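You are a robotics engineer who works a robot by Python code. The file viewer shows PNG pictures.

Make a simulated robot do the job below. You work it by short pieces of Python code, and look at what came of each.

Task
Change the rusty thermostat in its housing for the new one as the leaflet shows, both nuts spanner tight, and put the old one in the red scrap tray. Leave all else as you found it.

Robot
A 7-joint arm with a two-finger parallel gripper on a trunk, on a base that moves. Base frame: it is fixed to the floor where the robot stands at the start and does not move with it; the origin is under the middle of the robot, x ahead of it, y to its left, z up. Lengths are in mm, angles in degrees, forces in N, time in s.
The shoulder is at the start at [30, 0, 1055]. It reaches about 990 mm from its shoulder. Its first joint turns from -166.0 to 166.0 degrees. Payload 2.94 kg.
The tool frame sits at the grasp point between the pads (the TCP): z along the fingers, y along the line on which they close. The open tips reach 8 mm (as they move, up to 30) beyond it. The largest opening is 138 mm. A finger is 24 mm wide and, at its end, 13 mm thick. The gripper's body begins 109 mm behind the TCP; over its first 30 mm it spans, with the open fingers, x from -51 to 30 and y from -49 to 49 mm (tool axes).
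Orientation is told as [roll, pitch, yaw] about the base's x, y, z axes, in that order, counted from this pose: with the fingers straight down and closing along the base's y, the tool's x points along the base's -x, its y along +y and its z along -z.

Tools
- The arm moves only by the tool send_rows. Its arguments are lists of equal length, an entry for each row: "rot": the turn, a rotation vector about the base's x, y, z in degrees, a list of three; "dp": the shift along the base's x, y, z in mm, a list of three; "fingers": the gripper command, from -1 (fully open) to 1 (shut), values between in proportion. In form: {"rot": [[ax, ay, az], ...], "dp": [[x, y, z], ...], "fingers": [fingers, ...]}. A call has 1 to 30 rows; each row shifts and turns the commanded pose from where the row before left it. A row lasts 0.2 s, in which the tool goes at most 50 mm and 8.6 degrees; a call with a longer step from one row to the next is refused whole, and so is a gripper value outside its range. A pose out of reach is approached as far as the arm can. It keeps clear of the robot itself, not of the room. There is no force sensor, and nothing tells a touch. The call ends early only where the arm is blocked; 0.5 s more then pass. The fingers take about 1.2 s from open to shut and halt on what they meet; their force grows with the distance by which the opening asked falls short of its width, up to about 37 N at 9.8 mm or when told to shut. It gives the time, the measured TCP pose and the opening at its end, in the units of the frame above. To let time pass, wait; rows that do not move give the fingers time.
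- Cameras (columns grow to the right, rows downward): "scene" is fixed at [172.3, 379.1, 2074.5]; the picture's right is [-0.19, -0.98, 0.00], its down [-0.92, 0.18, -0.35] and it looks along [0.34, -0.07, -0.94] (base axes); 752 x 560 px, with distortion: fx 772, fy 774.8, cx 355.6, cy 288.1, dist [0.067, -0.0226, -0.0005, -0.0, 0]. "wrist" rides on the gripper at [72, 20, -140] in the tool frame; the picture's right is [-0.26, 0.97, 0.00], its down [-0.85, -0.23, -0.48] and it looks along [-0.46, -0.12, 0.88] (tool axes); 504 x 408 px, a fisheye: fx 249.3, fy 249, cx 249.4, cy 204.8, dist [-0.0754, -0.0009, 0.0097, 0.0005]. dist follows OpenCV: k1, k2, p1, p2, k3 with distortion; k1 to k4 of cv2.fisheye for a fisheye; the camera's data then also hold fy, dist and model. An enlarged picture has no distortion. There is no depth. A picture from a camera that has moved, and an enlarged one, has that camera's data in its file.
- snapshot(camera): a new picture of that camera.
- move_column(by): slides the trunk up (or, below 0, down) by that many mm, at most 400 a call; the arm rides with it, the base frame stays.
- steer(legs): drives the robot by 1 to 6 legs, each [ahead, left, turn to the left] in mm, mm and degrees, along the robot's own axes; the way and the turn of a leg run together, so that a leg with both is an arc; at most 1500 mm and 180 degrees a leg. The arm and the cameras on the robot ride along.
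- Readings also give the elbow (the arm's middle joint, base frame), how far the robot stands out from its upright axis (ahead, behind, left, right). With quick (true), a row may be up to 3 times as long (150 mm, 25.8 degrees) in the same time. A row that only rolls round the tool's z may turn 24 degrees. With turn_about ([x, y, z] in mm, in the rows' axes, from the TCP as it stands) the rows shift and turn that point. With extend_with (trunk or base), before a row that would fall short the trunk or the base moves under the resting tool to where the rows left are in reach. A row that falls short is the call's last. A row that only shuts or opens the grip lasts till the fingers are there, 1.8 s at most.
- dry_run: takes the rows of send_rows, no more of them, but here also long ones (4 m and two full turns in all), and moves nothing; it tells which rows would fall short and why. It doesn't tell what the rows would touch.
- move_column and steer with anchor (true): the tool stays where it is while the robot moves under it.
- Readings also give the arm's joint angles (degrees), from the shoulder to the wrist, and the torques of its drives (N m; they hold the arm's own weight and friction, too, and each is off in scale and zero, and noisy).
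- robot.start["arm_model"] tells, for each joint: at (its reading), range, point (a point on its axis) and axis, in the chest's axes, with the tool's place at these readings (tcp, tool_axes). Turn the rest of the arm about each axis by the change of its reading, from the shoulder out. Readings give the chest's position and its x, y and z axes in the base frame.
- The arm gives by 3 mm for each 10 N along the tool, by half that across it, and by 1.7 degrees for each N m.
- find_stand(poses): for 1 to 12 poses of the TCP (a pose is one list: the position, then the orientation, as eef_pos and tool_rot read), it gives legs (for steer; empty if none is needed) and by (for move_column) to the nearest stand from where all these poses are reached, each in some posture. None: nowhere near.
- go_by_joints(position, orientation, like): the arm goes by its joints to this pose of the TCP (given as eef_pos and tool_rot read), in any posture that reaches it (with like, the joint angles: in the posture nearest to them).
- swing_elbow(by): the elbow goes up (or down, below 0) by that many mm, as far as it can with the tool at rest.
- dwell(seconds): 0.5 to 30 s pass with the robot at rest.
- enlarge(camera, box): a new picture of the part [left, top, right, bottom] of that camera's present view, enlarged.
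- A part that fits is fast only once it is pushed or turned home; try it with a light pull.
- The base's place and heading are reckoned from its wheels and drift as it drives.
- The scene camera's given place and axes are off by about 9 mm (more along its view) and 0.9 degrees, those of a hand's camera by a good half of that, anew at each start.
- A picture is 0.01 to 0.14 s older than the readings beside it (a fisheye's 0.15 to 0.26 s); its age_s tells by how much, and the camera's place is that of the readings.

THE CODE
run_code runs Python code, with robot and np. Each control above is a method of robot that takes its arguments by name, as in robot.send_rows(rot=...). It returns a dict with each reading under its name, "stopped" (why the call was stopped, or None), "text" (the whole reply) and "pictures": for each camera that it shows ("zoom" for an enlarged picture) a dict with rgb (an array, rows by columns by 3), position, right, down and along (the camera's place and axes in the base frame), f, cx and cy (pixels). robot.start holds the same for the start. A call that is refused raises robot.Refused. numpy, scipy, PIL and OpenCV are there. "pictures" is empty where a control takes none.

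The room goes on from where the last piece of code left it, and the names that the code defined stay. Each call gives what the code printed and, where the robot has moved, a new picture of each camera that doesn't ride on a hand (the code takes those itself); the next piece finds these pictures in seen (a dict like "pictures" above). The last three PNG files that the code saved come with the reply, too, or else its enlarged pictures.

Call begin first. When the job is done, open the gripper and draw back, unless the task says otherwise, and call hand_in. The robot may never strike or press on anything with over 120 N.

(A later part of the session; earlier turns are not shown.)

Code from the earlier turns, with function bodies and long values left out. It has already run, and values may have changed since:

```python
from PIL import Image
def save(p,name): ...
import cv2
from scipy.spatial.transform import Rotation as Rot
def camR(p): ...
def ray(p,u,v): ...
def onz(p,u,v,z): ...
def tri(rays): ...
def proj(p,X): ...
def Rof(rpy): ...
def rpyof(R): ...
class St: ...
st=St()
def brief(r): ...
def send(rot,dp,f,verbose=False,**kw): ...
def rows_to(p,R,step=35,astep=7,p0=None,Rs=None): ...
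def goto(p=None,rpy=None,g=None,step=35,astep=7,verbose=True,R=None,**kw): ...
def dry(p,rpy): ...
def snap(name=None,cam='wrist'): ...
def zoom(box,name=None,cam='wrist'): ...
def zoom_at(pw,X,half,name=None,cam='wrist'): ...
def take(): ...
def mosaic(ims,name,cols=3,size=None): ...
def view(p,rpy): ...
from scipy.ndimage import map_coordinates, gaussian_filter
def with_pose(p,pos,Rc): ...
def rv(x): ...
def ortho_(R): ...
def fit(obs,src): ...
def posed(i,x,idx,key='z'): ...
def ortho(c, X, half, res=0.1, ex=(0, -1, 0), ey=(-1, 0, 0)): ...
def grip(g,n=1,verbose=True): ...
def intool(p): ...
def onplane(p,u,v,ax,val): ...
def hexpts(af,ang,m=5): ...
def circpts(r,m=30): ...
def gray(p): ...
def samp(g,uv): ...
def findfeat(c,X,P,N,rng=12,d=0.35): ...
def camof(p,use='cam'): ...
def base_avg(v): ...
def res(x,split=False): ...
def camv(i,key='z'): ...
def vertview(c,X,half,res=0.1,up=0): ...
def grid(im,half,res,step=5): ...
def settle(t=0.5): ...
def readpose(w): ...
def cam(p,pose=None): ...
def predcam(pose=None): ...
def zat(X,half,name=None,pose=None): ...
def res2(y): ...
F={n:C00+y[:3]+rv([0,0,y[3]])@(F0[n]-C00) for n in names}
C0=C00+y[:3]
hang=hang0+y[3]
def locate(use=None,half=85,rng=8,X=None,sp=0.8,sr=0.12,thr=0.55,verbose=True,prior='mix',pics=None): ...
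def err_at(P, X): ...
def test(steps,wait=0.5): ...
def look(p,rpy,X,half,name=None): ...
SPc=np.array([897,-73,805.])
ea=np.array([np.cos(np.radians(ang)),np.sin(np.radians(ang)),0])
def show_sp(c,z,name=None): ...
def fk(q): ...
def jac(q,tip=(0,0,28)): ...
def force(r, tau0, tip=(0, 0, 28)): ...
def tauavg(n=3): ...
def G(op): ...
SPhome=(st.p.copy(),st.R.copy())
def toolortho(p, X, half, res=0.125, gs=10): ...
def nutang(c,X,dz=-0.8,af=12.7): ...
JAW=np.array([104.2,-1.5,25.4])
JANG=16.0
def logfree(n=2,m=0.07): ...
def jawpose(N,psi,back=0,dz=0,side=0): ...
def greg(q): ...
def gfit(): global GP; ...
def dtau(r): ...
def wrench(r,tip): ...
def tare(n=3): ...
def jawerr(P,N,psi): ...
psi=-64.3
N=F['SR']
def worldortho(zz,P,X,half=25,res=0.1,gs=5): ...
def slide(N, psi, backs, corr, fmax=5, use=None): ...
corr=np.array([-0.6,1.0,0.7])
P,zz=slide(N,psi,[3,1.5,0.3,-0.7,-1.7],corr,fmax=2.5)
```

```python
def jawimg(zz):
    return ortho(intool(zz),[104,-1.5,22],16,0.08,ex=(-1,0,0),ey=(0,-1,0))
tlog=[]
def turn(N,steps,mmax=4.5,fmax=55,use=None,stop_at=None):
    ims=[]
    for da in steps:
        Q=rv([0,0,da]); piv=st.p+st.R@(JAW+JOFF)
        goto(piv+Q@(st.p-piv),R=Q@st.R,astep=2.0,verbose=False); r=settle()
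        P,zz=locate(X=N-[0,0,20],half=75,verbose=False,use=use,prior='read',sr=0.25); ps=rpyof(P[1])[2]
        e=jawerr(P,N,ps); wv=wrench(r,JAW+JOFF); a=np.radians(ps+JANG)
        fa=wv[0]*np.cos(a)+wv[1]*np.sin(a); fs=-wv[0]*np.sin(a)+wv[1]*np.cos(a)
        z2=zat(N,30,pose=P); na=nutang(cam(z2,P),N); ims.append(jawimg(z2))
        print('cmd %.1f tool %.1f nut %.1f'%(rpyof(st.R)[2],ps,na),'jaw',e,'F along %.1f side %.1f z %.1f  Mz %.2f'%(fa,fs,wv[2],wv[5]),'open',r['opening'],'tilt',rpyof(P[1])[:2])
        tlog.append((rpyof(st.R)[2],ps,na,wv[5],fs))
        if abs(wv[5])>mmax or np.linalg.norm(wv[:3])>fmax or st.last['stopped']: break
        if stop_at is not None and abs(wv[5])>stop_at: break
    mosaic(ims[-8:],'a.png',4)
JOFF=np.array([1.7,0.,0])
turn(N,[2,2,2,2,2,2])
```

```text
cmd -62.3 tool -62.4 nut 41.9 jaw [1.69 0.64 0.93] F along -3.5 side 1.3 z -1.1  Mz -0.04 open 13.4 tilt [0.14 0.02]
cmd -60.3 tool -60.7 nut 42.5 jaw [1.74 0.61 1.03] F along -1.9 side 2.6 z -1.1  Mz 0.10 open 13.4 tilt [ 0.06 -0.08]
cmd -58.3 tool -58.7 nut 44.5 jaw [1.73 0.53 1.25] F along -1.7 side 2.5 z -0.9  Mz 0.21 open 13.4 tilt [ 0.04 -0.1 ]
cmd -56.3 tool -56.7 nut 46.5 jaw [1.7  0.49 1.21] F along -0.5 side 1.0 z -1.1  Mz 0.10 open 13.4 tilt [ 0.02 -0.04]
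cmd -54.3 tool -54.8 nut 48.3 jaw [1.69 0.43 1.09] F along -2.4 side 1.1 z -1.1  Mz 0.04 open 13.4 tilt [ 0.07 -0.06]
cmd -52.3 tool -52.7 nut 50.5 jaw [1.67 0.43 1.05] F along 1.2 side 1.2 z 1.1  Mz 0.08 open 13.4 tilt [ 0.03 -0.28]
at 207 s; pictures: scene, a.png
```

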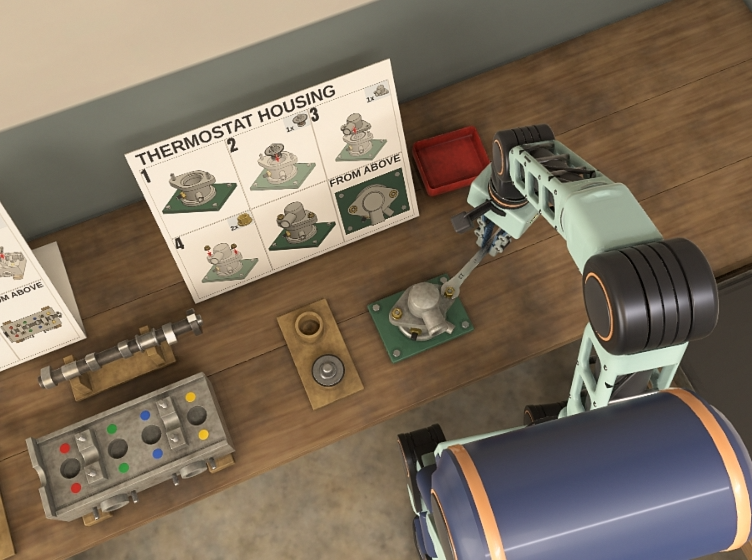

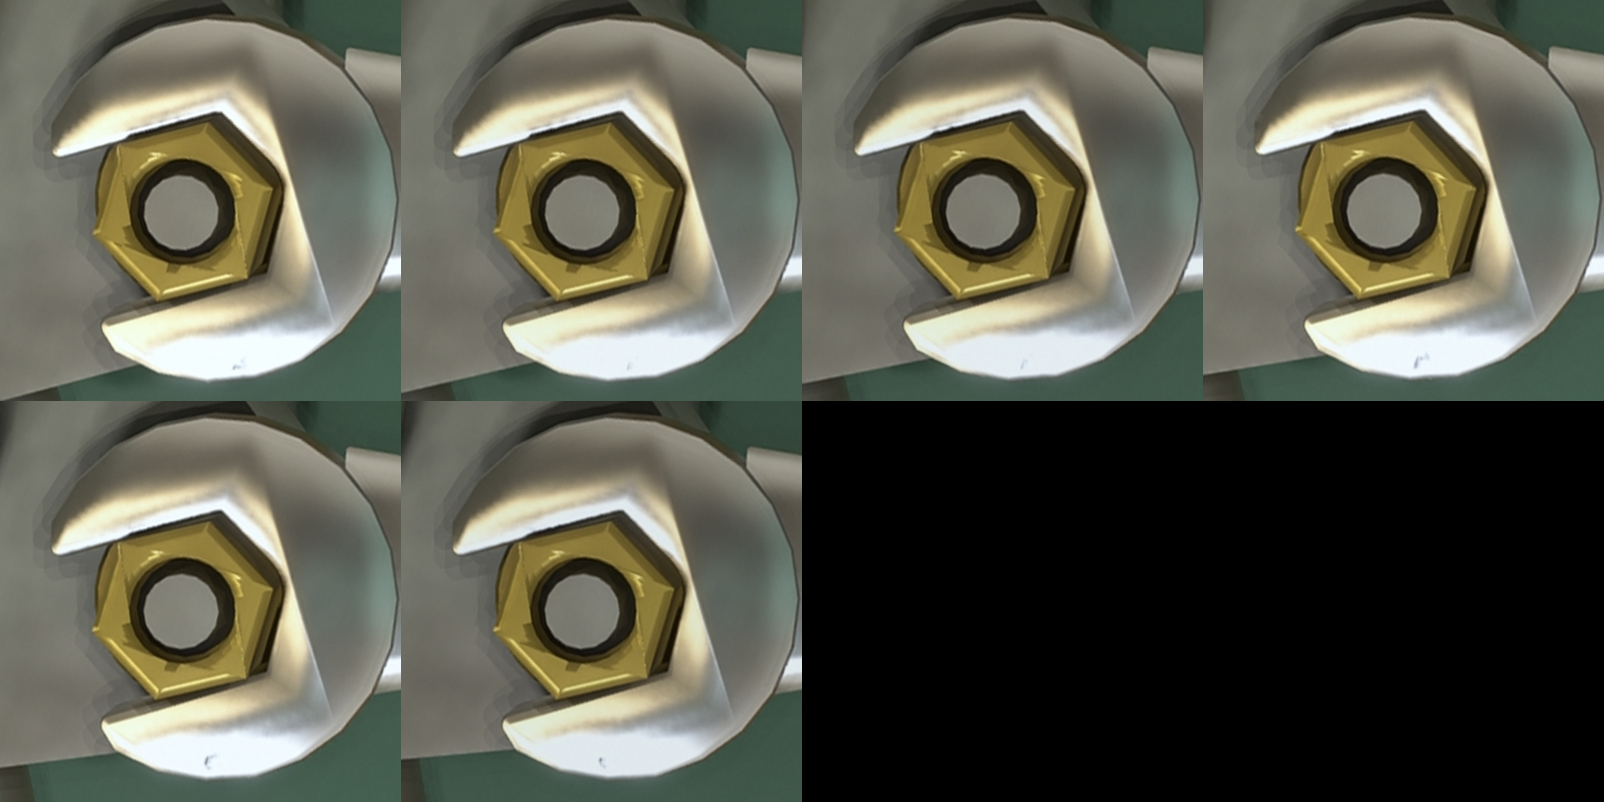

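```python
def turn(N,steps,mmax=4.5,fmax=55,use=None,stop_at=None):
    ims=[]
    for da in steps:
        Q=rv([0,0,da]); piv=st.p+st.R@(JAW+JOFF)
        r0=goto(piv+Q@(st.p-piv),R=Q@st.R,astep=2.5,verbose=False); m0=wrench(r0,JAW+JOFF)[5]; r=settle()
        P,zz=locate(X=N-[0,0,20],half=75,verbose=False,use=use,prior='read',sr=0.25); ps=rpyof(P[1])[2]
        e=jawerr(P,N,ps); wv=wrench(r,JAW+JOFF); a=np.radians(ps+JANG)
        fa=wv[0]*np.cos(a)+wv[1]*np.sin(a); fs=-wv[0]*np.sin(a)+wv[1]*np.cos(a)
        z2=zat(N,30,pose=P); na=nutang(cam(z2,P),N); ims.append(jawimg(z2))
        print('cmd %.1f tool %.1f nut %.1f'%(rpyof(st.R)[2],ps,na),'jaw',e,'F along %.1f side %.1f z %.1f  Mz %.2f (first %.2f)'%(fa,fs,wv[2],wv[5],m0),'open',r['opening'])
        tlog.append((rpyof(st.R)[2],ps,na,wv[5],fs))
        if abs(wv[5])>mmax or np.linalg.norm(wv[:3])>fmax or r0['stopped']: break
        if stop_at is not None and abs(wv[5])>stop_at: break
    mosaic(ims[-8:],'a.png',4)
turn(N,[5]*9+[2.5])
```

```text
cmd -47.3 tool -47.4 nut 55.9 jaw [1.67 0.33 1.18] F along -0.4 side 2.3 z -0.3  Mz 0.08 (first 0.08) open 13.4
cmd -42.3 tool -42.5 nut 0.9 jaw [1.65 0.34 1.24] F along -1.3 side 1.5 z 1.6  Mz 0.08 (first 0.14) open 13.4
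cmd -37.3 tool -37.1 nut 6.4 jaw [1.7  0.47 1.17] F along 1.2 side 2.5 z 1.0  Mz 0.05 (first 0.17) open 13.4
cmd -32.3 tool -32.5 nut 11.3 jaw [1.72 0.51 1.34] F along -1.0 side 0.5 z 0.4  Mz 0.01 (first 0.05) open 13.4
cmd -27.3 tool -27.7 nut 16.1 jaw [1.7  0.48 1.29] F along -2.2 side 1.3 z -0.6  Mz 0.05 (first 0.08) open 13.4
cmd -22.3 tool -22.8 nut 21.2 jaw [1.62 0.44 0.96] F along 0.5 side 0.6 z -0.3  Mz 0.01 (first -0.01) open 13.4
cmd -17.3 tool -17.3 nut 25.6 jaw [2.16 0.46 0.53] F along 0.1 side 1.9 z -0.3  Mz 0.02 (first 0.18) open 13.4
cmd -12.3 tool -12.2 nut 30.6 jaw [1.79 0.53 0.74] F along -1.6 side 1.9 z -0.4  Mz 0.01 (first 0.03) open 13.4
cmd -7.3 tool -7.2 nut 35.7 jaw [1.83 0.67 1.22] F along -1.8 side 2.9 z -1.3  Mz 0.05 (first -0.04) open 13.4
cmd -4.8 tool -5.0 nut 37.7 jaw [1.8  0.65 1.09] F along -2.1 side 1.3 z -0.9  Mz -0.01 (first 0.04) open 13.4
at 220 s; pictures: scene, a.png
```

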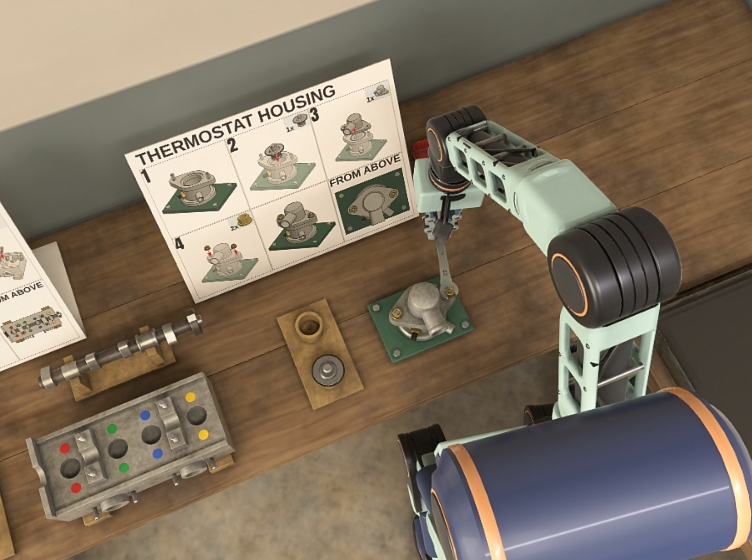

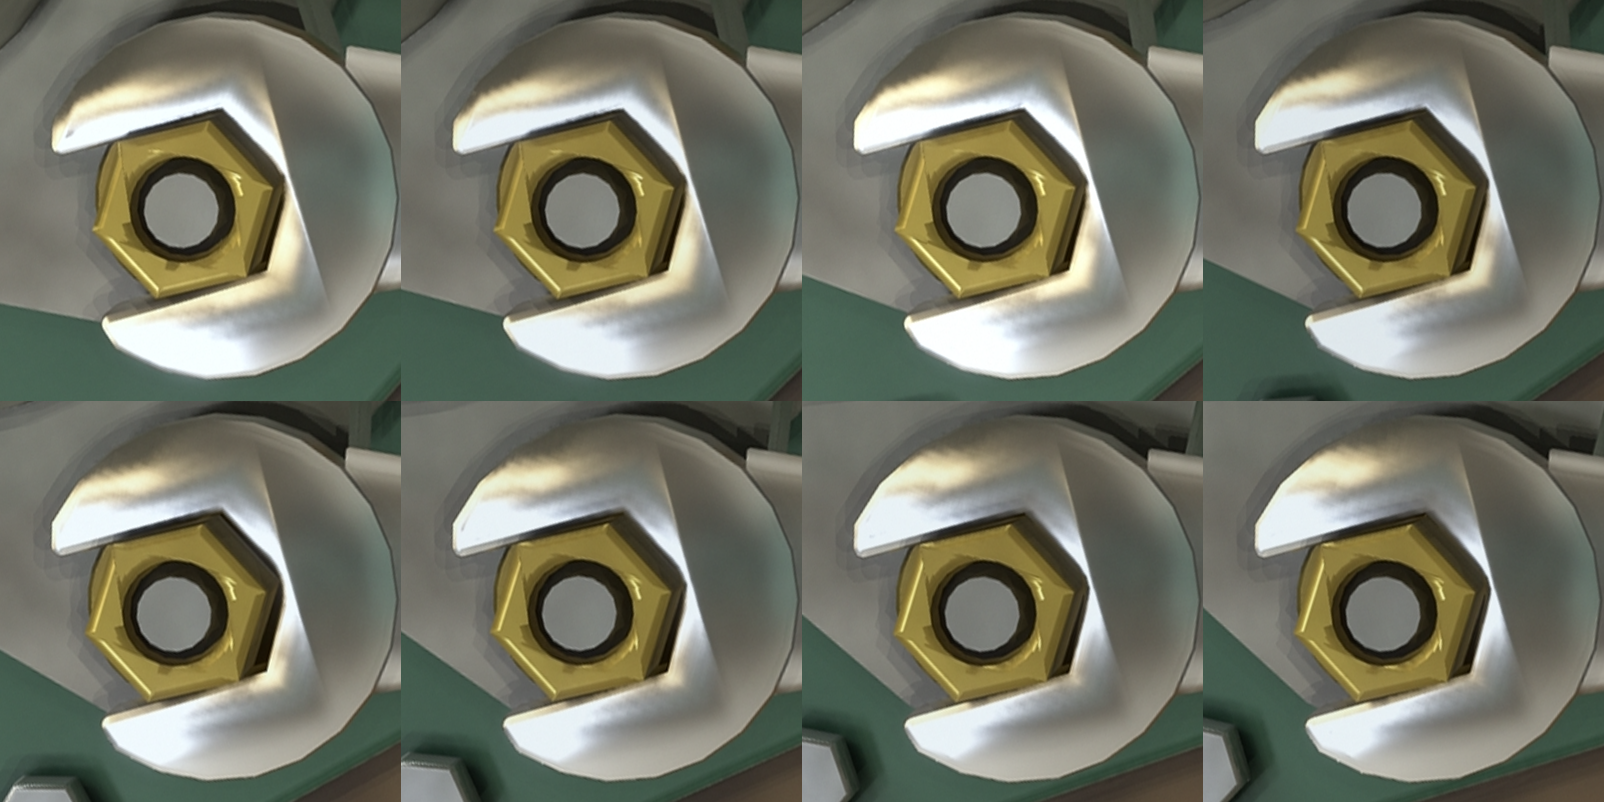

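```python
def unjaw(da):
    Q=rv([0,0,da]); piv=st.p+st.R@(JAW+JOFF)
    goto(piv+Q@(st.p-piv),R=Q@st.R,astep=2.5,verbose=False)
    a=np.radians(rpyof(st.R)[2]+JANG); u=np.array([np.cos(a),np.sin(a),0])
    for d in (4,4,6,8):
        goto(st.p+u*d,step=3,verbose=False); r=settle(); wv=wrench(r,JAW); print('out',d,wv)
        if np.linalg.norm(wv[:3])>8: raise Exception('caught')
    goto(st.p+[0,0,60],step=15,verbose=False)
unjaw(-3)
N=F['SL']; psi=55.5
p,R=jawpose(N,20,dz=70,back=15); goto(p,R=R,verbose=False); logfree(1)
p,R=jawpose(N,psi,dz=60,back=25); goto(p,R=R,verbose=False); logfree(1)
p,R=jawpose(N,psi,dz=1,back=22); goto(p,R=R,step=12); tare()
P,zz=locate(X=N-[0,0,25]+0.3*(C0-N),half=95); print(jawerr(P,N,psi),rpyof(P[1]),st.bias)
z2=zat(N,45); print(nutang(cam(z2,P),N))
zj=zat(st.p+st.R@[103,-1,23],35)
mosaic([zz['rgb'],z2['rgb'],cv2.resize(toolortho(zj,[103,0,23],20,0.05,5),(504,504))],'a.png',3)
```

```text
out 4 [ 0.09 -1.17 -0.91  0.03 -0.11 -0.02]
out 4 [ 0.01 -0.04 -0.21  0.03 -0.02 -0.01]
out 6 [-0.4   1.29 -0.46 -0.02 -0.19 -0.03]
out 8 [-0.18 -0.2  -0.2   0.03 -0.06 -0.06]
t 232.1 pos [603.8, 355.1, 911.6] rot [-0.1, 0.2, 55.4] open 13.4 stopped None
   q [-29.4, 20.9, 11.6, 108.9, -5.5, 50.8, -11.2] tau [0.16, -14.7, 1.17, -7.19, 0.09, 0.09, 0.05]
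loc ['NL', 'SL'] px 0.08 true-cmd [ 0.33 -1.6   0.13] [-0.13 -0.02  0.02]
[20.53 -0.89  1.31] [-0.09  0.1  55.52] [-0.01  0.07 -0.03 -0.07  0.01  0.01  0.01]
42.058567650673076
at 234 s; pictures: scene, a.png
```

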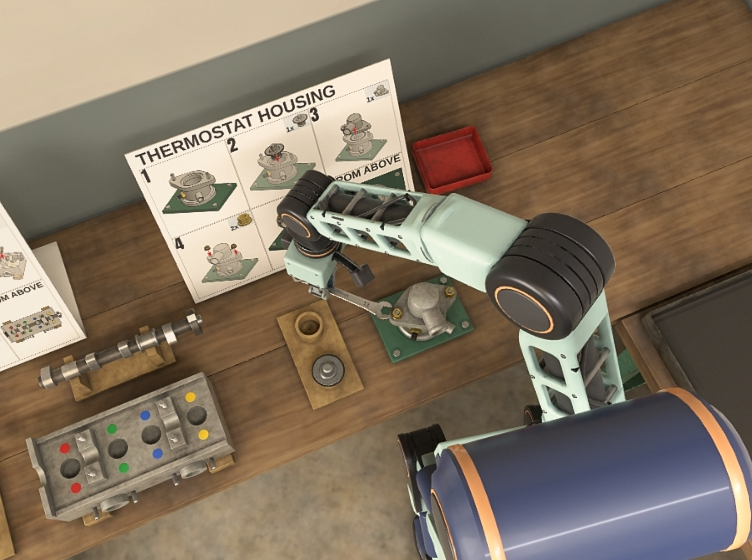

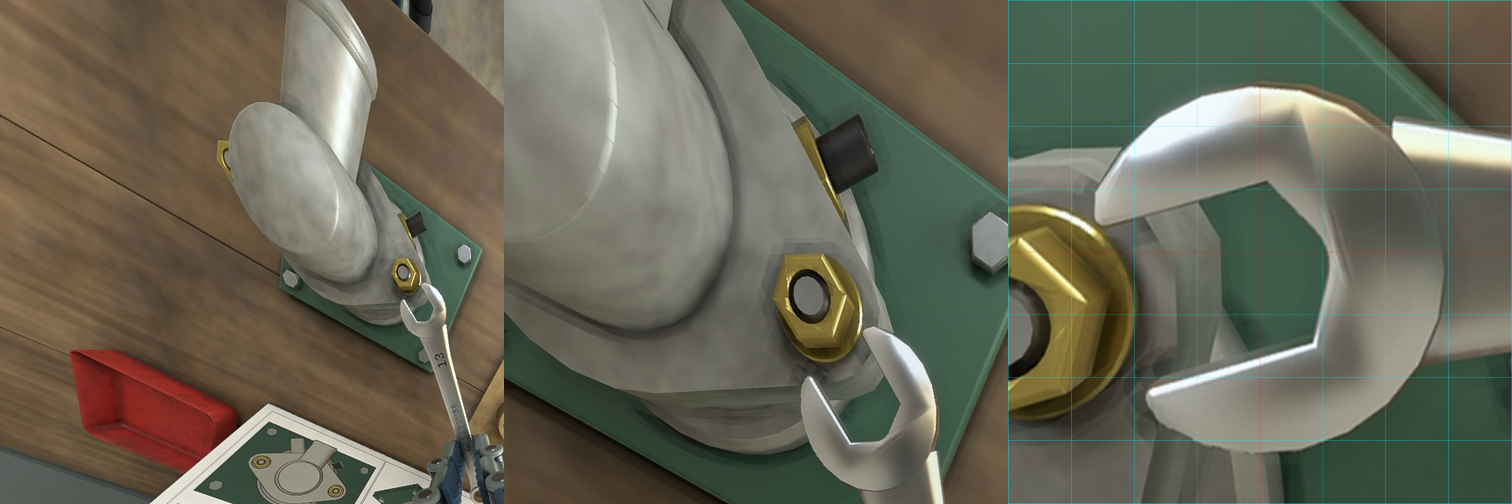

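```python
JAW=np.array([105.8,-2.4,25.4]); JOFF=np.zeros(3)
st.p=st.p+np.array([0.4,-1.5,0.2])
corr=np.array([0,0,0.9])
P,zz=slide(N,psi,[16,13,11,9,7,5,3,1.5,0.3,-0.6],corr,fmax=3.5)
Image.fromarray(worldortho(zat(N,35),P,N-[0,0,1],20,0.05)).save('a.png')
```

```text
back 16 jaw [15.82  0.41  1.82] yaw 55.4 F along -0.1 side -0.2 z -0.5  Mz -0.02
back 13 jaw [12.55 -0.14  1.28] yaw 55.4 F along 0.1 side -0.0 z -0.0  Mz 0.04
back 11 jaw [11.05 -0.16  1.79] yaw 55.4 F along 0.5 side -0.2 z 0.2  Mz 0.02
back 9 jaw [ 8.67 -0.15  1.34] yaw 55.4 F along 0.1 side -0.6 z -0.0  Mz 0.00
back 7 jaw [ 6.76 -0.16  1.07] yaw 55.3 F along 0.2 side -1.1 z 0.1  Mz -0.02
back 5 jaw [ 4.93 -0.15  0.97] yaw 55.2 F along -0.1 side -1.2 z -0.1  Mz 0.00
back 3 jaw [ 2.74 -0.01  0.86] yaw 55.5 F along 0.1 side -0.1 z -0.4  Mz -0.02
back 1.5 jaw [ 1.79 -0.1   0.52] yaw 55.5 F along 0.0 side -0.0 z -0.0  Mz 0.00
back 0.3 jaw [ 0.84 -0.12  1.29] yaw 55.4 F along 0.5 side -0.4 z -0.0  Mz -0.02
back -0.6 jaw [ 0.85 -0.13  1.26] yaw 55.4 F along -0.1 side -0.1 z 0.1  Mz 0.04
at 244 s; pictures: scene, a.png
```

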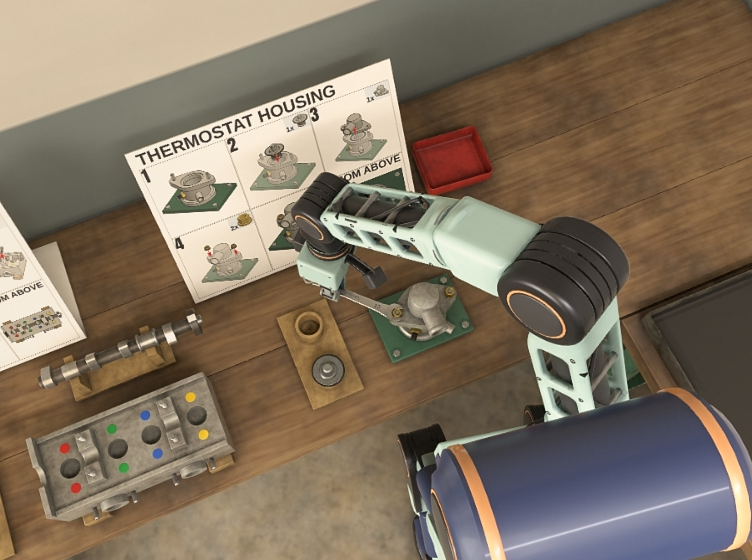

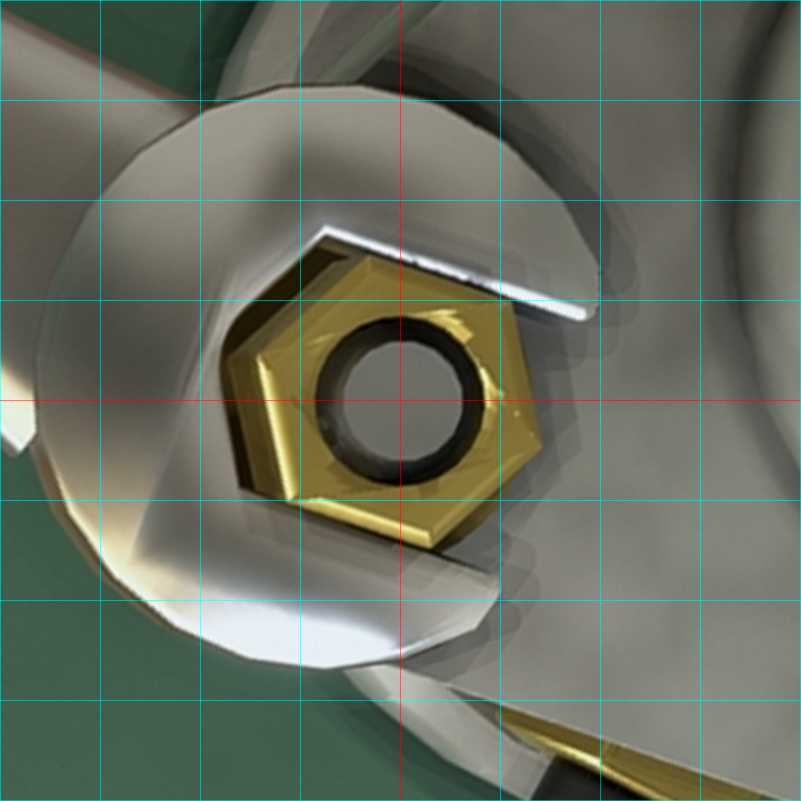

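```python
P,zz=slide(N,psi,[-1.3],corr,fmax=3.5)
turn(N,[2,1.5,1.5,1.5,1.5,2,2,3,5,5,5,5,6,6,6,7])
```

```text
back -1.3 jaw [-0.09 -0.12  1.86] yaw 55.3 F along -2.4 side -0.2 z -0.1  Mz 0.00
cmd 57.5 tool 57.2 nut 42.4 jaw [-0.04 -0.16  1.54] F along -3.3 side 0.2 z -0.9  Mz 0.04 (first -0.03) open 13.4
cmd 59.0 tool 58.9 nut 42.4 jaw [-0.09 -0.13  1.33] F along -5.0 side -0.4 z 0.1  Mz -0.02 (first -0.00) open 13.4
cmd 60.5 tool 60.2 nut 42.5 jaw [-0.09 -0.11  1.32] F along -3.9 side 1.1 z -0.7  Mz 0.23 (first 0.30) open 13.4
cmd 62.0 tool 61.9 nut 44.2 jaw [-0.11 -0.14  1.25] F along -4.0 side 2.0 z -1.4  Mz 0.19 (first 0.19) open 13.4
cmd 63.5 tool 63.4 nut 45.9 jaw [-0.11 -0.17  1.29] F along -2.9 side 1.2 z -1.1  Mz 0.15 (first 0.13) open 13.4
cmd 65.5 tool 65.4 nut 47.7 jaw [ 0.05 -0.15  1.9 ] F along -2.8 side 0.2 z -0.8  Mz 0.08 (first 0.18) open 13.4
cmd 67.5 tool 67.2 nut 49.6 jaw [ 0.02 -0.18  1.74] F along -2.6 side 0.3 z -0.9  Mz 0.09 (first 0.17) open 13.4
cmd 70.5 tool 70.6 nut 52.8 jaw [ 0.01 -0.21  1.54] F along -3.4 side 2.0 z -1.0  Mz 0.15 (first 0.27) open 13.4
cmd 75.5 tool 75.3 nut 57.7 jaw [-0.03 -0.23  1.48] F along -3.7 side 0.0 z 0.2  Mz 0.04 (first 0.09) open 13.4
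cmd 80.5 tool 80.4 nut 2.7 jaw [-0.03 -0.22  1.38] F along -2.6 side 1.9 z 1.4  Mz 0.12 (first 0.12) open 13.4
cmd 85.5 tool 85.8 nut 8.1 jaw [ 0.02 -0.1   1.67] F along -2.0 side 2.4 z 2.0  Mz 0.13 (first 0.18) open 13.4
cmd 90.5 tool 90.8 nut 13.3 jaw [-0.01  0.03  1.38] F along -2.4 side 2.4 z 0.6  Mz 0.04 (first 0.05) open 13.4
cmd 96.5 tool 96.7 nut 19.1 jaw [0.05 0.07 1.63] F along -2.6 side 1.4 z 0.6  Mz 0.01 (first -0.01) open 13.4
cmd 102.5 tool 102.8 nut 25.3 jaw [0.04 0.1  1.5 ] F along -1.8 side 1.7 z -1.0  Mz 0.01 (first -0.04) open 13.4
cmd 108.5 tool 108.7 nut 31.3 jaw [0.06 0.11 1.39] F along -2.4 side 1.7 z -1.3  Mz 0.03 (first 0.06) open 13.4
cmd 115.5 tool 115.7 nut 38.3 jaw [0.05 0.1  1.06] F along -2.5 side 2.0 z -0.1  Mz -0.01 (first -0.03) open 13.4
at 265 s; pictures: scene, a.png
```

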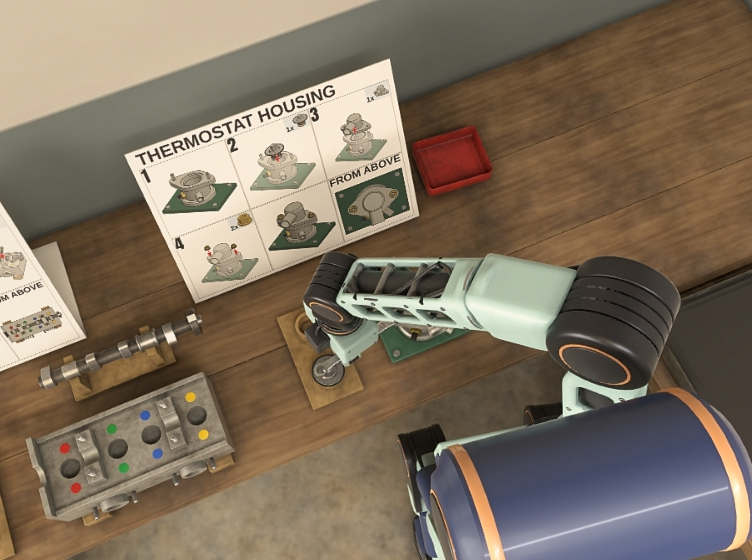

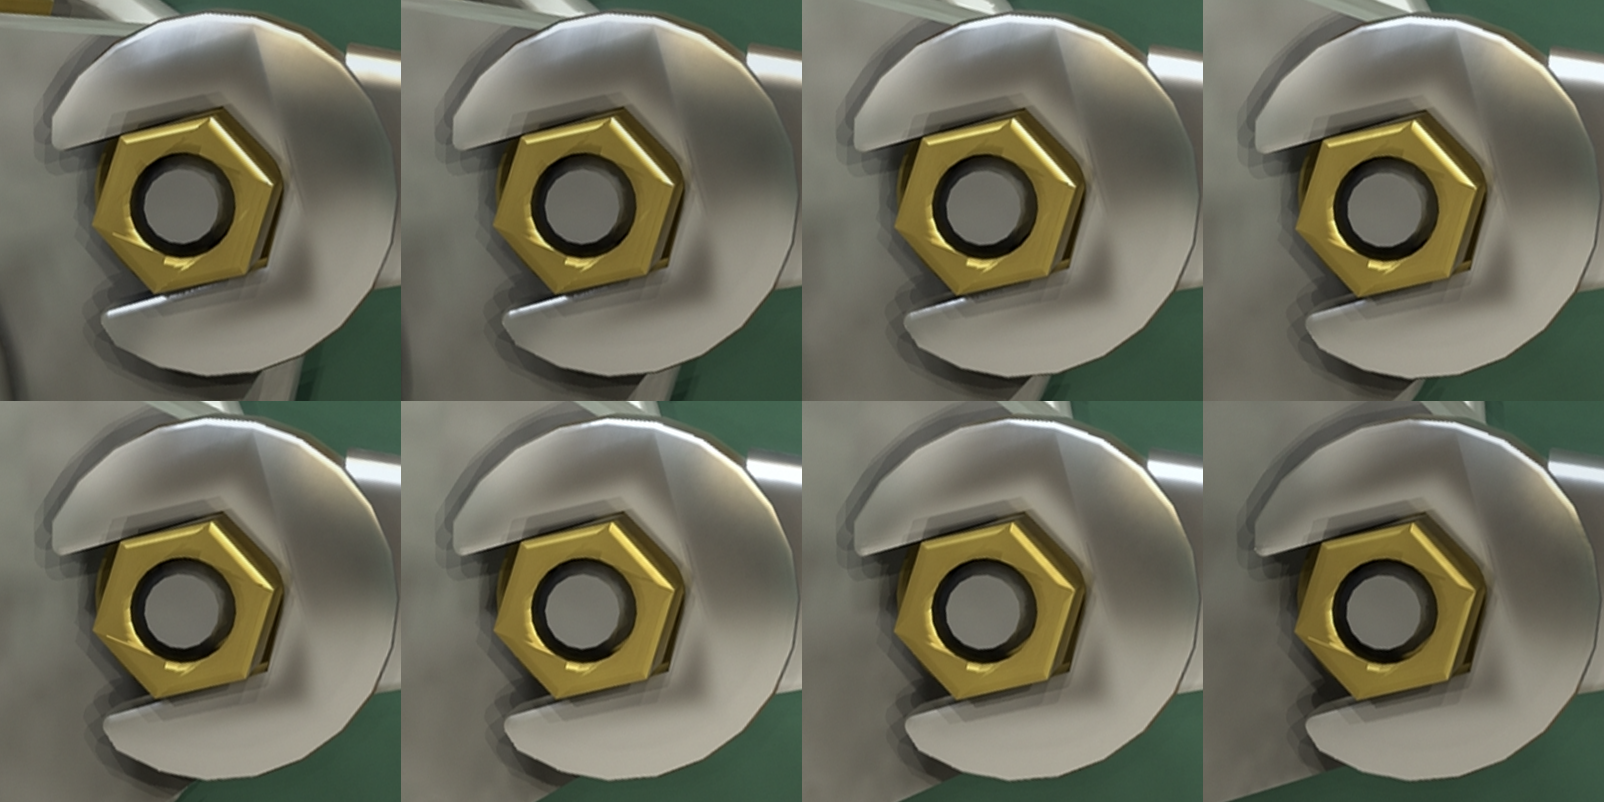

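```python
unjaw(-3)
SPhome=(SPhome[0]+np.array([0.4,-1.5,0.2]),SPhome[1])
goto([590,280,1000],[0,0,60],verbose=False); logfree(1)
goto([660,60,1000],[0,0,15],verbose=False); logfree(1)
goto(SPhome[0]+[-40,0,120],R=SPhome[1],verbose=False); logfree(1)
goto(SPhome[0]+[0,0,20],R=SPhome[1],step=20,verbose=False); tare(2)
goto(SPhome[0]+[0,0,4],step=6,verbose=False)
for k in range(7):
    goto(st.p-[0,0,1],verbose=False); r=settle(); wv=wrench(r,[30,0,25]); print(round(st.p[2],1),r['eef_pos'],wv)
    if wv[2]<-0.6: break
```

```text
out 4 [-1.4  -1.06 -0.18  0.12 -0.05  0.07]
out 4 [-1.99 -1.19 -0.04  0.19 -0.06  0.07]
out 6 [-1.07 -0.52  0.23  0.1   0.03  0.04]
out 8 [ 0.18 -0.08 -0.04  0.01  0.01 -0.02]
833.0 [907.7, -60.1, 832.1] [-0.08  0.15  0.11 -0.04 -0.01 -0.  ]
832.0 [907.0, -60.1, 831.6] [ 0.09 -0.1   0.06  0.01 -0.02 -0.01]
831.0 [907.0, -60.2, 829.3] [-0.04  0.   -0.81  0.02 -0.02 -0.  ]
at 286 s; pictures: scene
```

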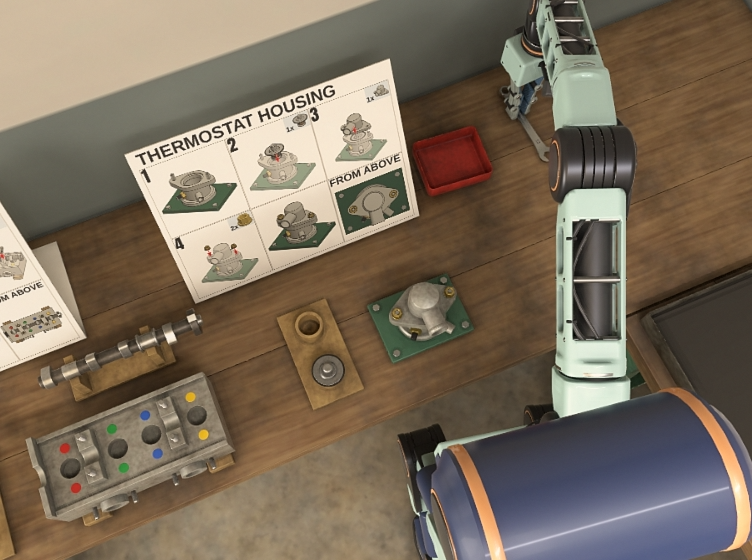

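```python
SPhome=(st.p.copy(),st.R.copy())
grip(G(28),2); st.m=0
goto(st.p+[0,0,30],step=12,verbose=False); settle()
zs_=zat(SPc-ea*10,100)
goto([840,-40,990],verbose=False); logfree(1,0)
goto([650,100,1000],[0,0,-60],verbose=False); logfree(1,0)
grip(G(20),2)
N=F['SR']; OFF=2.5; TIP=28.3
def nutpose(N,psi,ztip,off):
    R=Rof([0,0,psi]); return np.array([N[0],N[1],ztip])-R@np.array([off,0,TIP]),R
PS0=hang-90
p,R=nutpose(N,PS0-30,N[2]+45,OFF); goto(p,R=R,verbose=False); logfree(1,0)
p,R=nutpose(N,PS0-30,N[2]+4,OFF); goto(p,R=R,step=10); logfree(2,0); gfit(); tare()
P,zz=locate(X=C0-[0,0,30],half=100)
z2=zat(N,45)
mosaic([zs_['rgb'],zz['rgb'],z2['rgb']],'a.png',3)
```

```text
g 0.5942028985507246 open 28.3 t 286.6
g 0.7101449275362319 open 19.7 t 293.8
t 297.7 pos [555.0, 157.7, 919.9] rot [-0.1, -0.1, -108.2] open 19.7 stopped None
   q [-20.9, 0.8, -5.1, 133.8, 0.1, 45.5, 124.4] tau [-0.01, -7.54, 0.38, -6.6, 0.15, -0.08, 0.01]
rms [0.13 0.25 0.1  0.16 0.03 0.03 0.03] scale [ 0.   -0.03  0.01  0.01  0.01 -0.02  0.  ] off [-0.05 -0.23  0.14  0.21  0.1  -0.01  0.02]
loc ['NL', 'FL', 'FR', 'SL', 'SR'] px 0.09 true-cmd [-1.19  0.22 -0.74] [-0.01  0.03  0.04]
at 300 s; pictures: scene, a.png
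```

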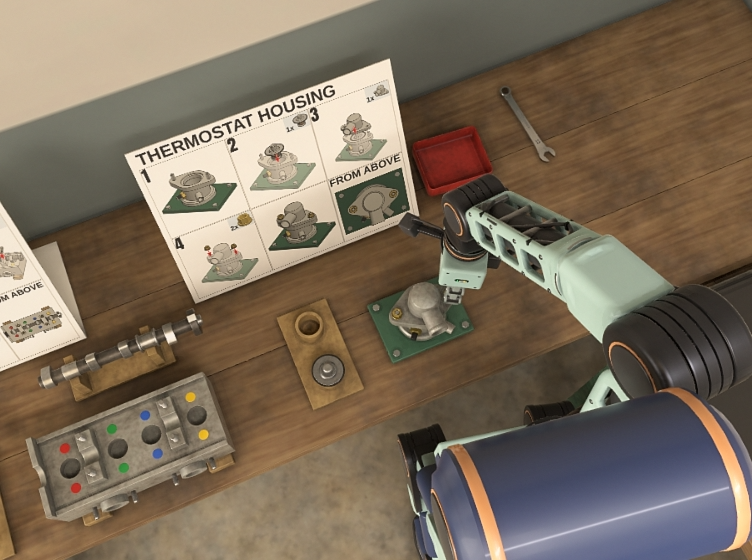

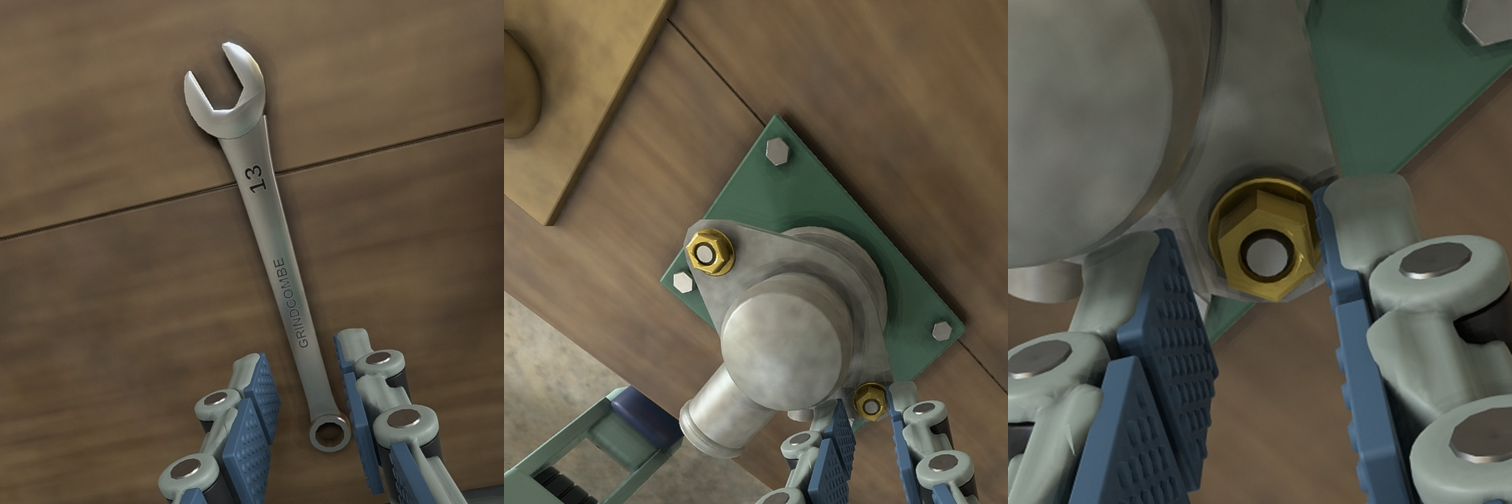

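```python
def sync(P,gain=0.6):
    st.p=st.p+gain*(P[0]-st.p)
    st.R=rv(gain*Rot.from_matrix(P[1]@st.R.T).as_rotvec(degrees=True))@st.R
def nuttop(c,N,z0=-2,z1=14):
    # height of the nut's top above the stud's top, from the rim of its bore
    im=np.asarray(c['rgb'],float); yel=gaussian_filter((im[...,0]-im[...,2]),0.7)
    Pp,Nn=circpts(4.15,48); Z=np.arange(z0,z1,0.05); sc=[]
    for z in Z:
        Q=N+[0,0,z]+Pp
        sc.append(np.tanh((samp(yel,proj(c,Q+0.3*Nn))-samp(yel,proj(c,Q-0.3*Nn)))/40).mean())
    sc=np.array(sc); wv=np.clip(sc-(sc.max()-0.04),0,None); wv[np.abs(Z-Z[sc.argmax()])>1]=0
    return (Z*wv).sum()/wv.sum(),sc.max()
def seenut(N,use=None,gain=0.5):
    P,zz=locate(X=C0-[0,0,30],half=105,verbose=False,use=use)
    e=P[1].T@(N-P[0])
    z2=zat(N,34,pose=P); c=cam(z2,P); h,sc=nuttop(c,N); a=nutang(c,N,dz=h)
    if gain: sync(P,gain)
    return h,sc,a,e,z2
sync(P,0.8)
h,sc,a,e,z2=seenut(N); print(h,sc,a,e); ims=[z2['rgb']]
for zt in (0,-3,-5,-6.5):
    p,R=nutpose(N,PS0-30,N[2]+zt,OFF); goto(p,R=R,step=3,verbose=False); r=settle(); print(zt,wrench(r,[0,0,TIP]))
h,sc,a,e,z2=seenut(N); print(h,sc,a,e); ims.append(z2['rgb'])
grip(G(8),2); r=settle(); print(wrench(r,[0,0,TIP]))
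h,sc,a,e,z2=seenut(N,gain=0); print(h,sc,a,e); ims.append(z2['rgb'])
def arc(N,psi0,psi1,zt0,zt1,off,n=None):
    n=n or int(np.ceil(abs(psi1-psi0)/8.3)); rot=[];dp=[]; pp=st.p.copy(); Rr=st.R.copy()
    for k in range(1,n+1):
        p,R=nutpose(N,psi0+(psi1-psi0)*k/n,zt0+(zt1-zt0)*k/n,off)
        rot.append(Rot.from_matrix(R@Rr.T).as_rotvec(degrees=True)); dp.append(p-pp); pp=p;Rr=R
    return rot,dp
for a0,a1 in ((-30,-10),(-10,10),(10,30)):
    rot,dp=arc(N,PS0+a0,PS0+a1,N[2]-6.5,N[2]-6.5,OFF); send(rot,dp,[st.g]*len(rot)); r=settle(); print(a1,r['opening'],wrench(r,[OFF,0,TIP]))
h,sc,a,e,z2=seenut(N,gain=0); print(h,sc,a,e); ims.append(z2['rgb'])
grip(G(19.5),2); r=settle(); print(wrench(r,[0,0,TIP]))
h,sc,a,e,z2=seenut(N); print(h,sc,a,e); ims.append(z2['rgb'])
mosaic(ims,'a.png',3)
```

```text
-0.23881302222636447 0.6346612572998904 37.4150618129187 [ 2.72  1.18 31.54]
0 [-0.43  0.21  0.97 -0.06 -0.11 -0.01]
-3 [-0.75 -0.22  0.72  0.08 -0.19  0.  ]
-5 [-0.19  0.44  0.23 -0.14 -0.04  0.01]
-6.5 [-0.59  0.14  0.8  -0.05 -0.13  0.01]
-0.27221576856178475 0.6471899515764085 37.04124212053417 [ 2.6   0.27 21.36]
g 0.8840579710144928 open 13.5 t 305.4
[-1.03  0.51  0.8  -0.03 -0.01  0.08]
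-0.3689651894013116 0.518253028794535 37.44546801684394 [ 2.6  -0.01 21.34]
-10 13.0 [-1.21 -0.32 -0.08  0.15 -0.07  0.03]
10 13.0 [-1.13 -0.33 -0.2  -0.06 -0.12 -0.04]
30 13.0 [-0.4   0.01  3.47 -0.36  0.1  -0.05]
-0.1388679774362847 0.4990032555325395 40.313318987845186 [ 2.7   0.01 21.54]
g 0.7173913043478262 open 19.5 t 312.2
[-0.25  0.18  0.63 -0.03 -0.04  0.01]
-0.15123917540292464 0.5486011817756804 39.814051270693575 [ 2.68  0.04 22.43]
at 313 s; pictures: scene, a.png
```

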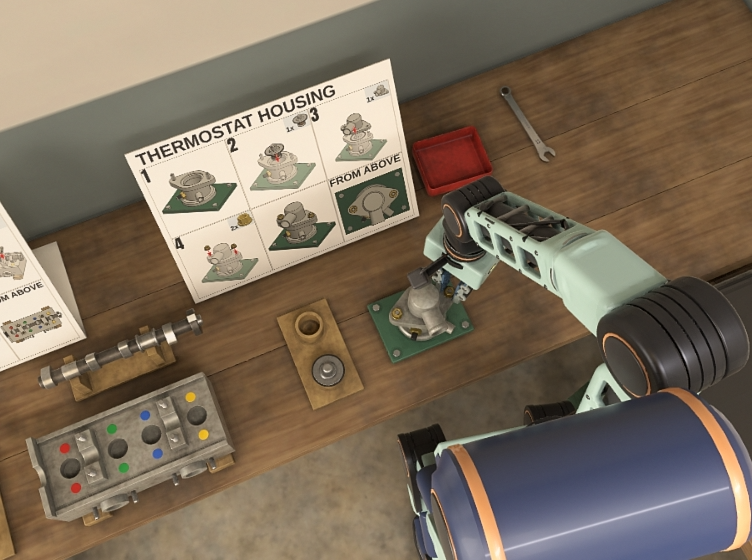

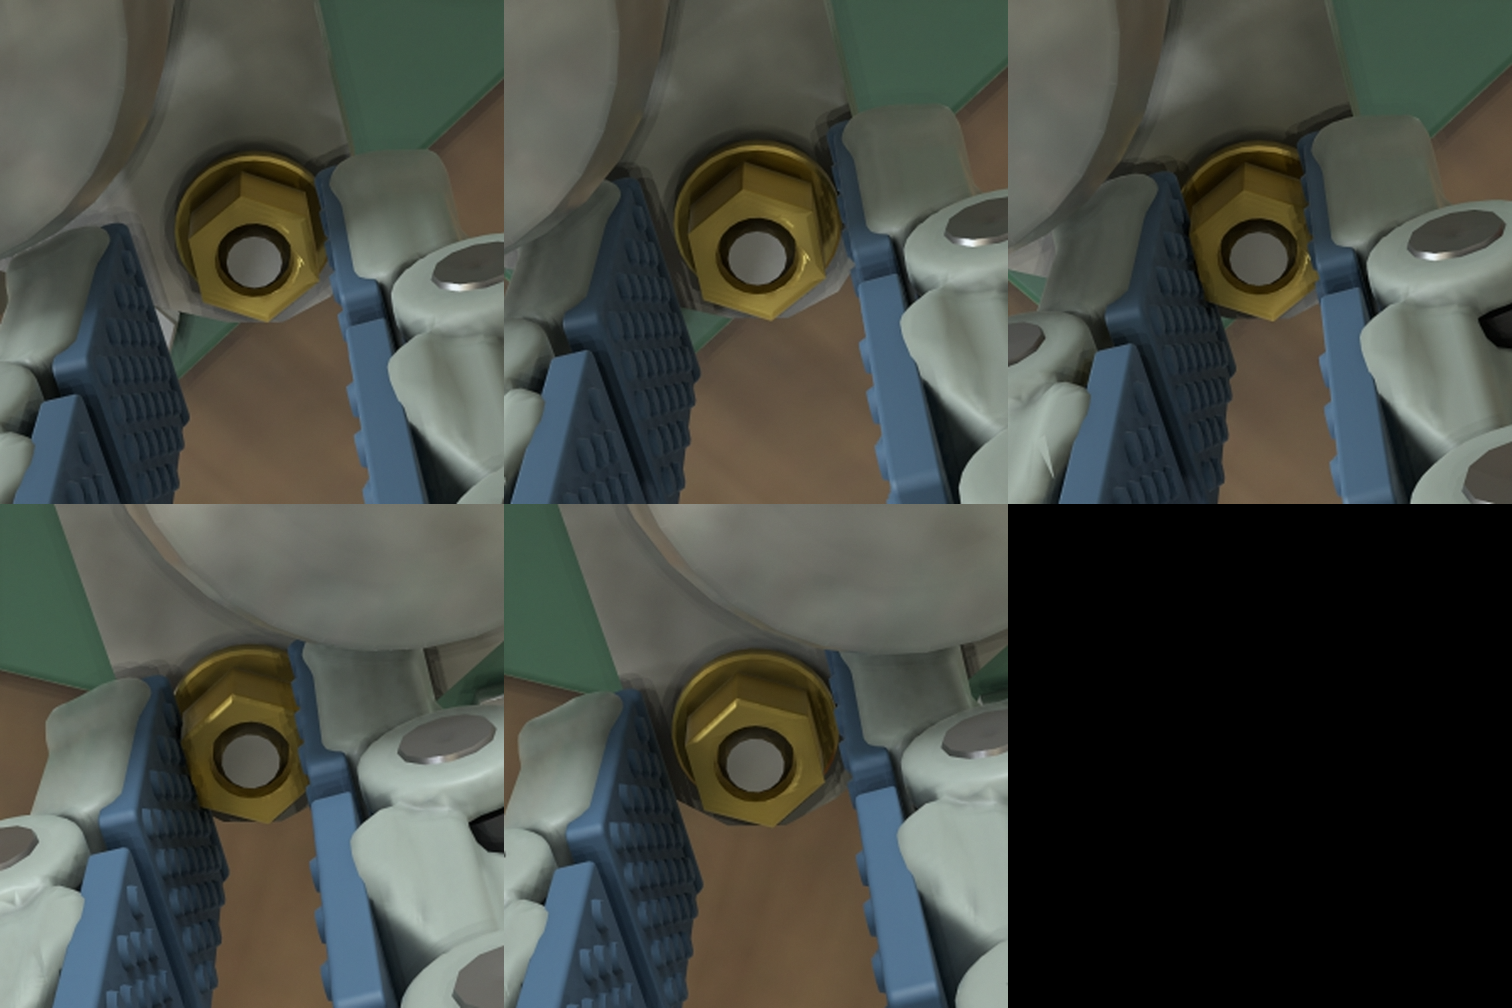

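```python
def stroke(N,h,sgn,dh,ps0=None,pull=0.0,gc=G(7),go=G(19.5),below=6.2,release=True,use=None):
    ps0=PS0 if ps0 is None else ps0
    a0,a1=ps0-30*sgn,ps0+30*sgn; zt=N[2]+h-below
    cur=rpyof(st.R)[2]
    if abs(cur-a0)>2: rot,dp=arc(N,cur,a0,zt,zt,OFF)
    else: rot,dp=arc(N,a0,a0,zt,zt,OFF,1)
    r=send(rot,dp,[go]*len(rot))
    if r['stopped']: raise Exception('stop back')
    wb=wrench(r,[OFF,0,TIP])
    if np.linalg.norm(wb[:3])>9: raise Exception('load on the way back %s'%wb)
    r=grip(gc,2,False); o0=r['opening']
    rot,dp=arc(N,a0,a1,zt,zt+dh+pull,OFF); r=send(rot,dp,[gc]*len(rot))
    if r['stopped']: raise Exception('stop turn')
    r=settle(); wv=wrench(r,[OFF,0,TIP]); o1=r['opening']
    if release:
        grip(go,2,False); settle()
    hh,sc,a,e,z2=seenut(N,use=use,gain=0.4 if release else 0)
    print('h %.2f (sc %.2f) ang %.1f'%(hh,sc,a),'nut in tool',e,'open',o0,o1,'F',wv[:3],'Mz %.2f'%wv[5])
    return hh,sc,a,wv,o1,z2
h=-0.15; ims=[]; cnt={'SR':2,'SL':1}
for k in range(12):
    hh,sc,a,wv,o1,z2=stroke(N,h,+1,0.2); cnt['SR']+=1; ims.append(z2['rgb'])
    if sc<0.35 or abs(hh-h-0.2)>0.8 or o1>14: print('odd'); break
    h=hh
mosaic(ims[-3:],'a.png',3)
```

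```text
h 0.14 (sc 0.55) ang 41.5 nut in tool [ 1.91  0.01 21.9 ] open 13.2 13.2 F [-0.76  2.82 -0.4 ] Mz -0.01
h 0.27 (sc 0.53) ang 41.5 nut in tool [ 2.29 -0.96 22.37] open 13.1 13.1 F [2.31 2.13 3.28] Mz -0.03
h 0.45 (sc 0.58) ang 41.0 nut in tool [ 3.16  0.07 22.09] open 13.6 13.6 F [-0.66 -0.57  0.18] Mz -0.06
h 0.64 (sc 0.58) ang 41.2 nut in tool [ 1.25 -0.21 21.94] open 13.2 13.2 F [-2.8   3.13  0.17] Mz 0.05
h 0.80 (sc 0.56) ang 41.1 nut in tool [ 2.27  0.54 23.39] open 13.4 13.4 F [-2.94  0.55 -0.02] Mz -0.05
h 0.93 (sc 0.55) ang 40.5 nut in tool [ 2.07 -0.79 22.6 ] open 13.1 13.1 F [-0.04  2.96  0.41] Mz 0.03
h 1.20 (sc 0.57) ang 41.4 nut in tool [ 3.71  0.79 21.39] open 13.3 13.3 F [-0.24 -0.34 -2.53] Mz -0.02
h 1.20 (sc 0.52) ang 41.0 nut in tool [ 2.49  0.02 22.85] open 13.1 13.1 F [-0.04  0.01  0.56] Mz 0.03
h 1.31 (sc 0.54) ang 40.8 nut in tool [ 1.85  0.03 23.82] open 13.2 13.2 F [0.26 0.15 3.16] Mz 0.01
h 1.38 (sc 0.50) ang 41.6 nut in tool [ 2.49 -0.65 23.28] open 13.0 13.0 F [ 2.66 -0.71  0.62] Mz 0.01
h 1.44 (sc 0.49) ang 41.3 nut in tool [ 3.31 -0.7  24.2 ] open 13.3 13.3 F [ 2.42 -1.08  2.64] Mz 0.01
h 1.85 (sc 0.51) ang 41.2 nut in tool [ 1.96  0.53 22.5 ] open 13.0 13.0 F [-2.62  3.71  0.24] Mz 0.03
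at 391 s; pictures: scene, a.png
```

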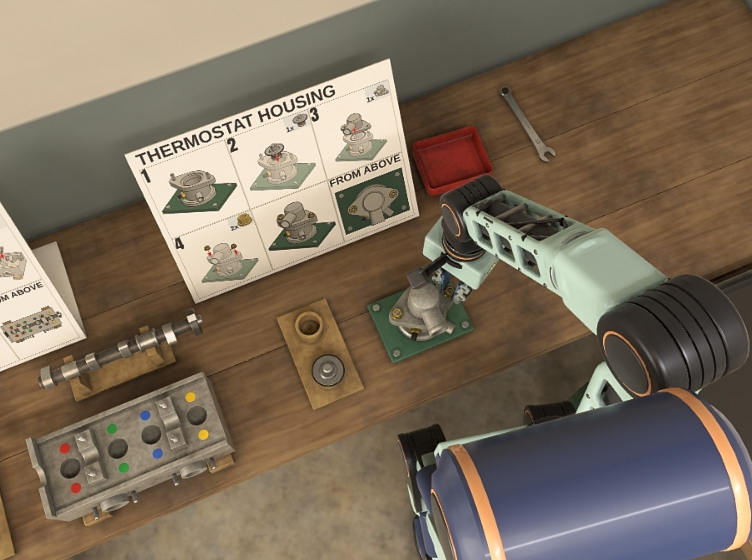

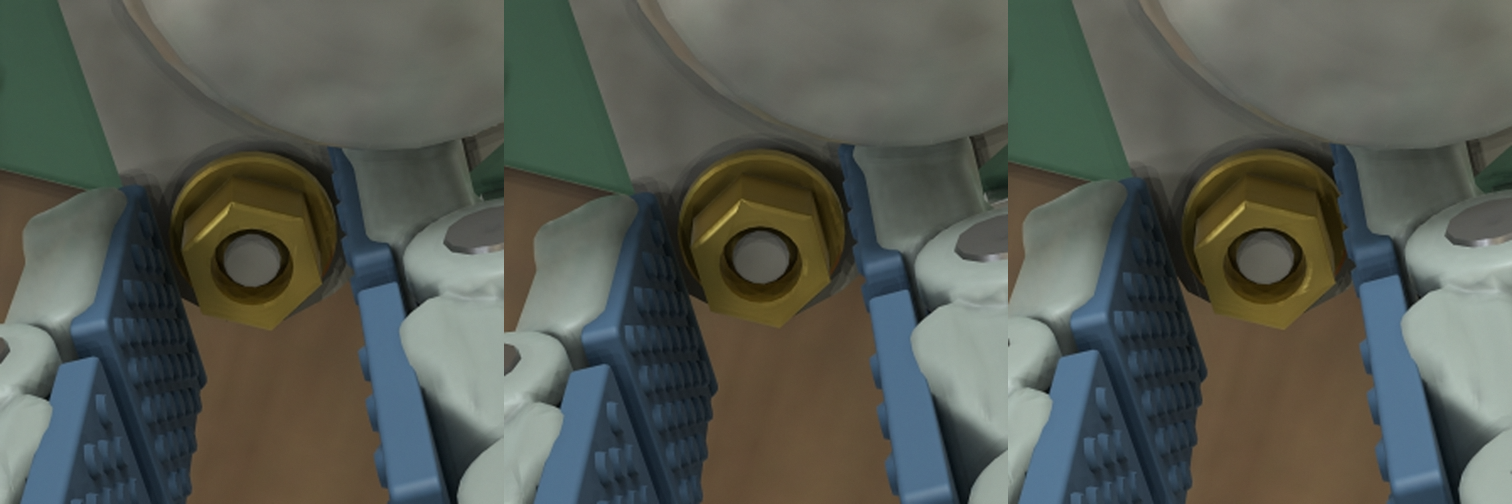

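```python
USE={'SR':['NL','NR','FL','FR','SL'],'SL':['NL','NR','FL','FR','SR']}
P,zz=locate(X=C0-[0,0,30],half=110,use=USE['SR'])
z2=zat(N,34,pose=P); c=cam(z2,P); print(nuttop(c,N))
def overlay(c,N,h,a,name=None,res=0.05,half=14):
    im=ortho(c,N+[0,0,h],half,res).copy()
    def px(X): return (int(round((half-X[1])/res*16)),int(round((half-X[0])/res*16)))
    V=[7.5*np.array([np.cos(np.radians(a+30+60*k)),np.sin(np.radians(a+30+60*k))]) for k in range(7)]
    for k in range(6): cv2.line(im,px(V[k]),px(V[k+1]),(255,0,0),1,cv2.LINE_AA,4)
    cv2.circle(im,px([0,0]),int(4.15/res*16),(0,255,255),1,cv2.LINE_AA,4)
    return im
mosaic([overlay(c,N,hh_,41.3) for hh_ in (1.8,2.4)]+[zz['rgb']],'a.png',3)
```

```text
loc ['NL', 'NR', 'FL', 'SL'] px 0.09 true-cmd [-0.41 -0.02 -0.42] [-0.06  0.08 -0.01]
(np.float64(2.2755794296174323), np.float64(0.5097406437098971))
at 391 s; pictures: a.png
```

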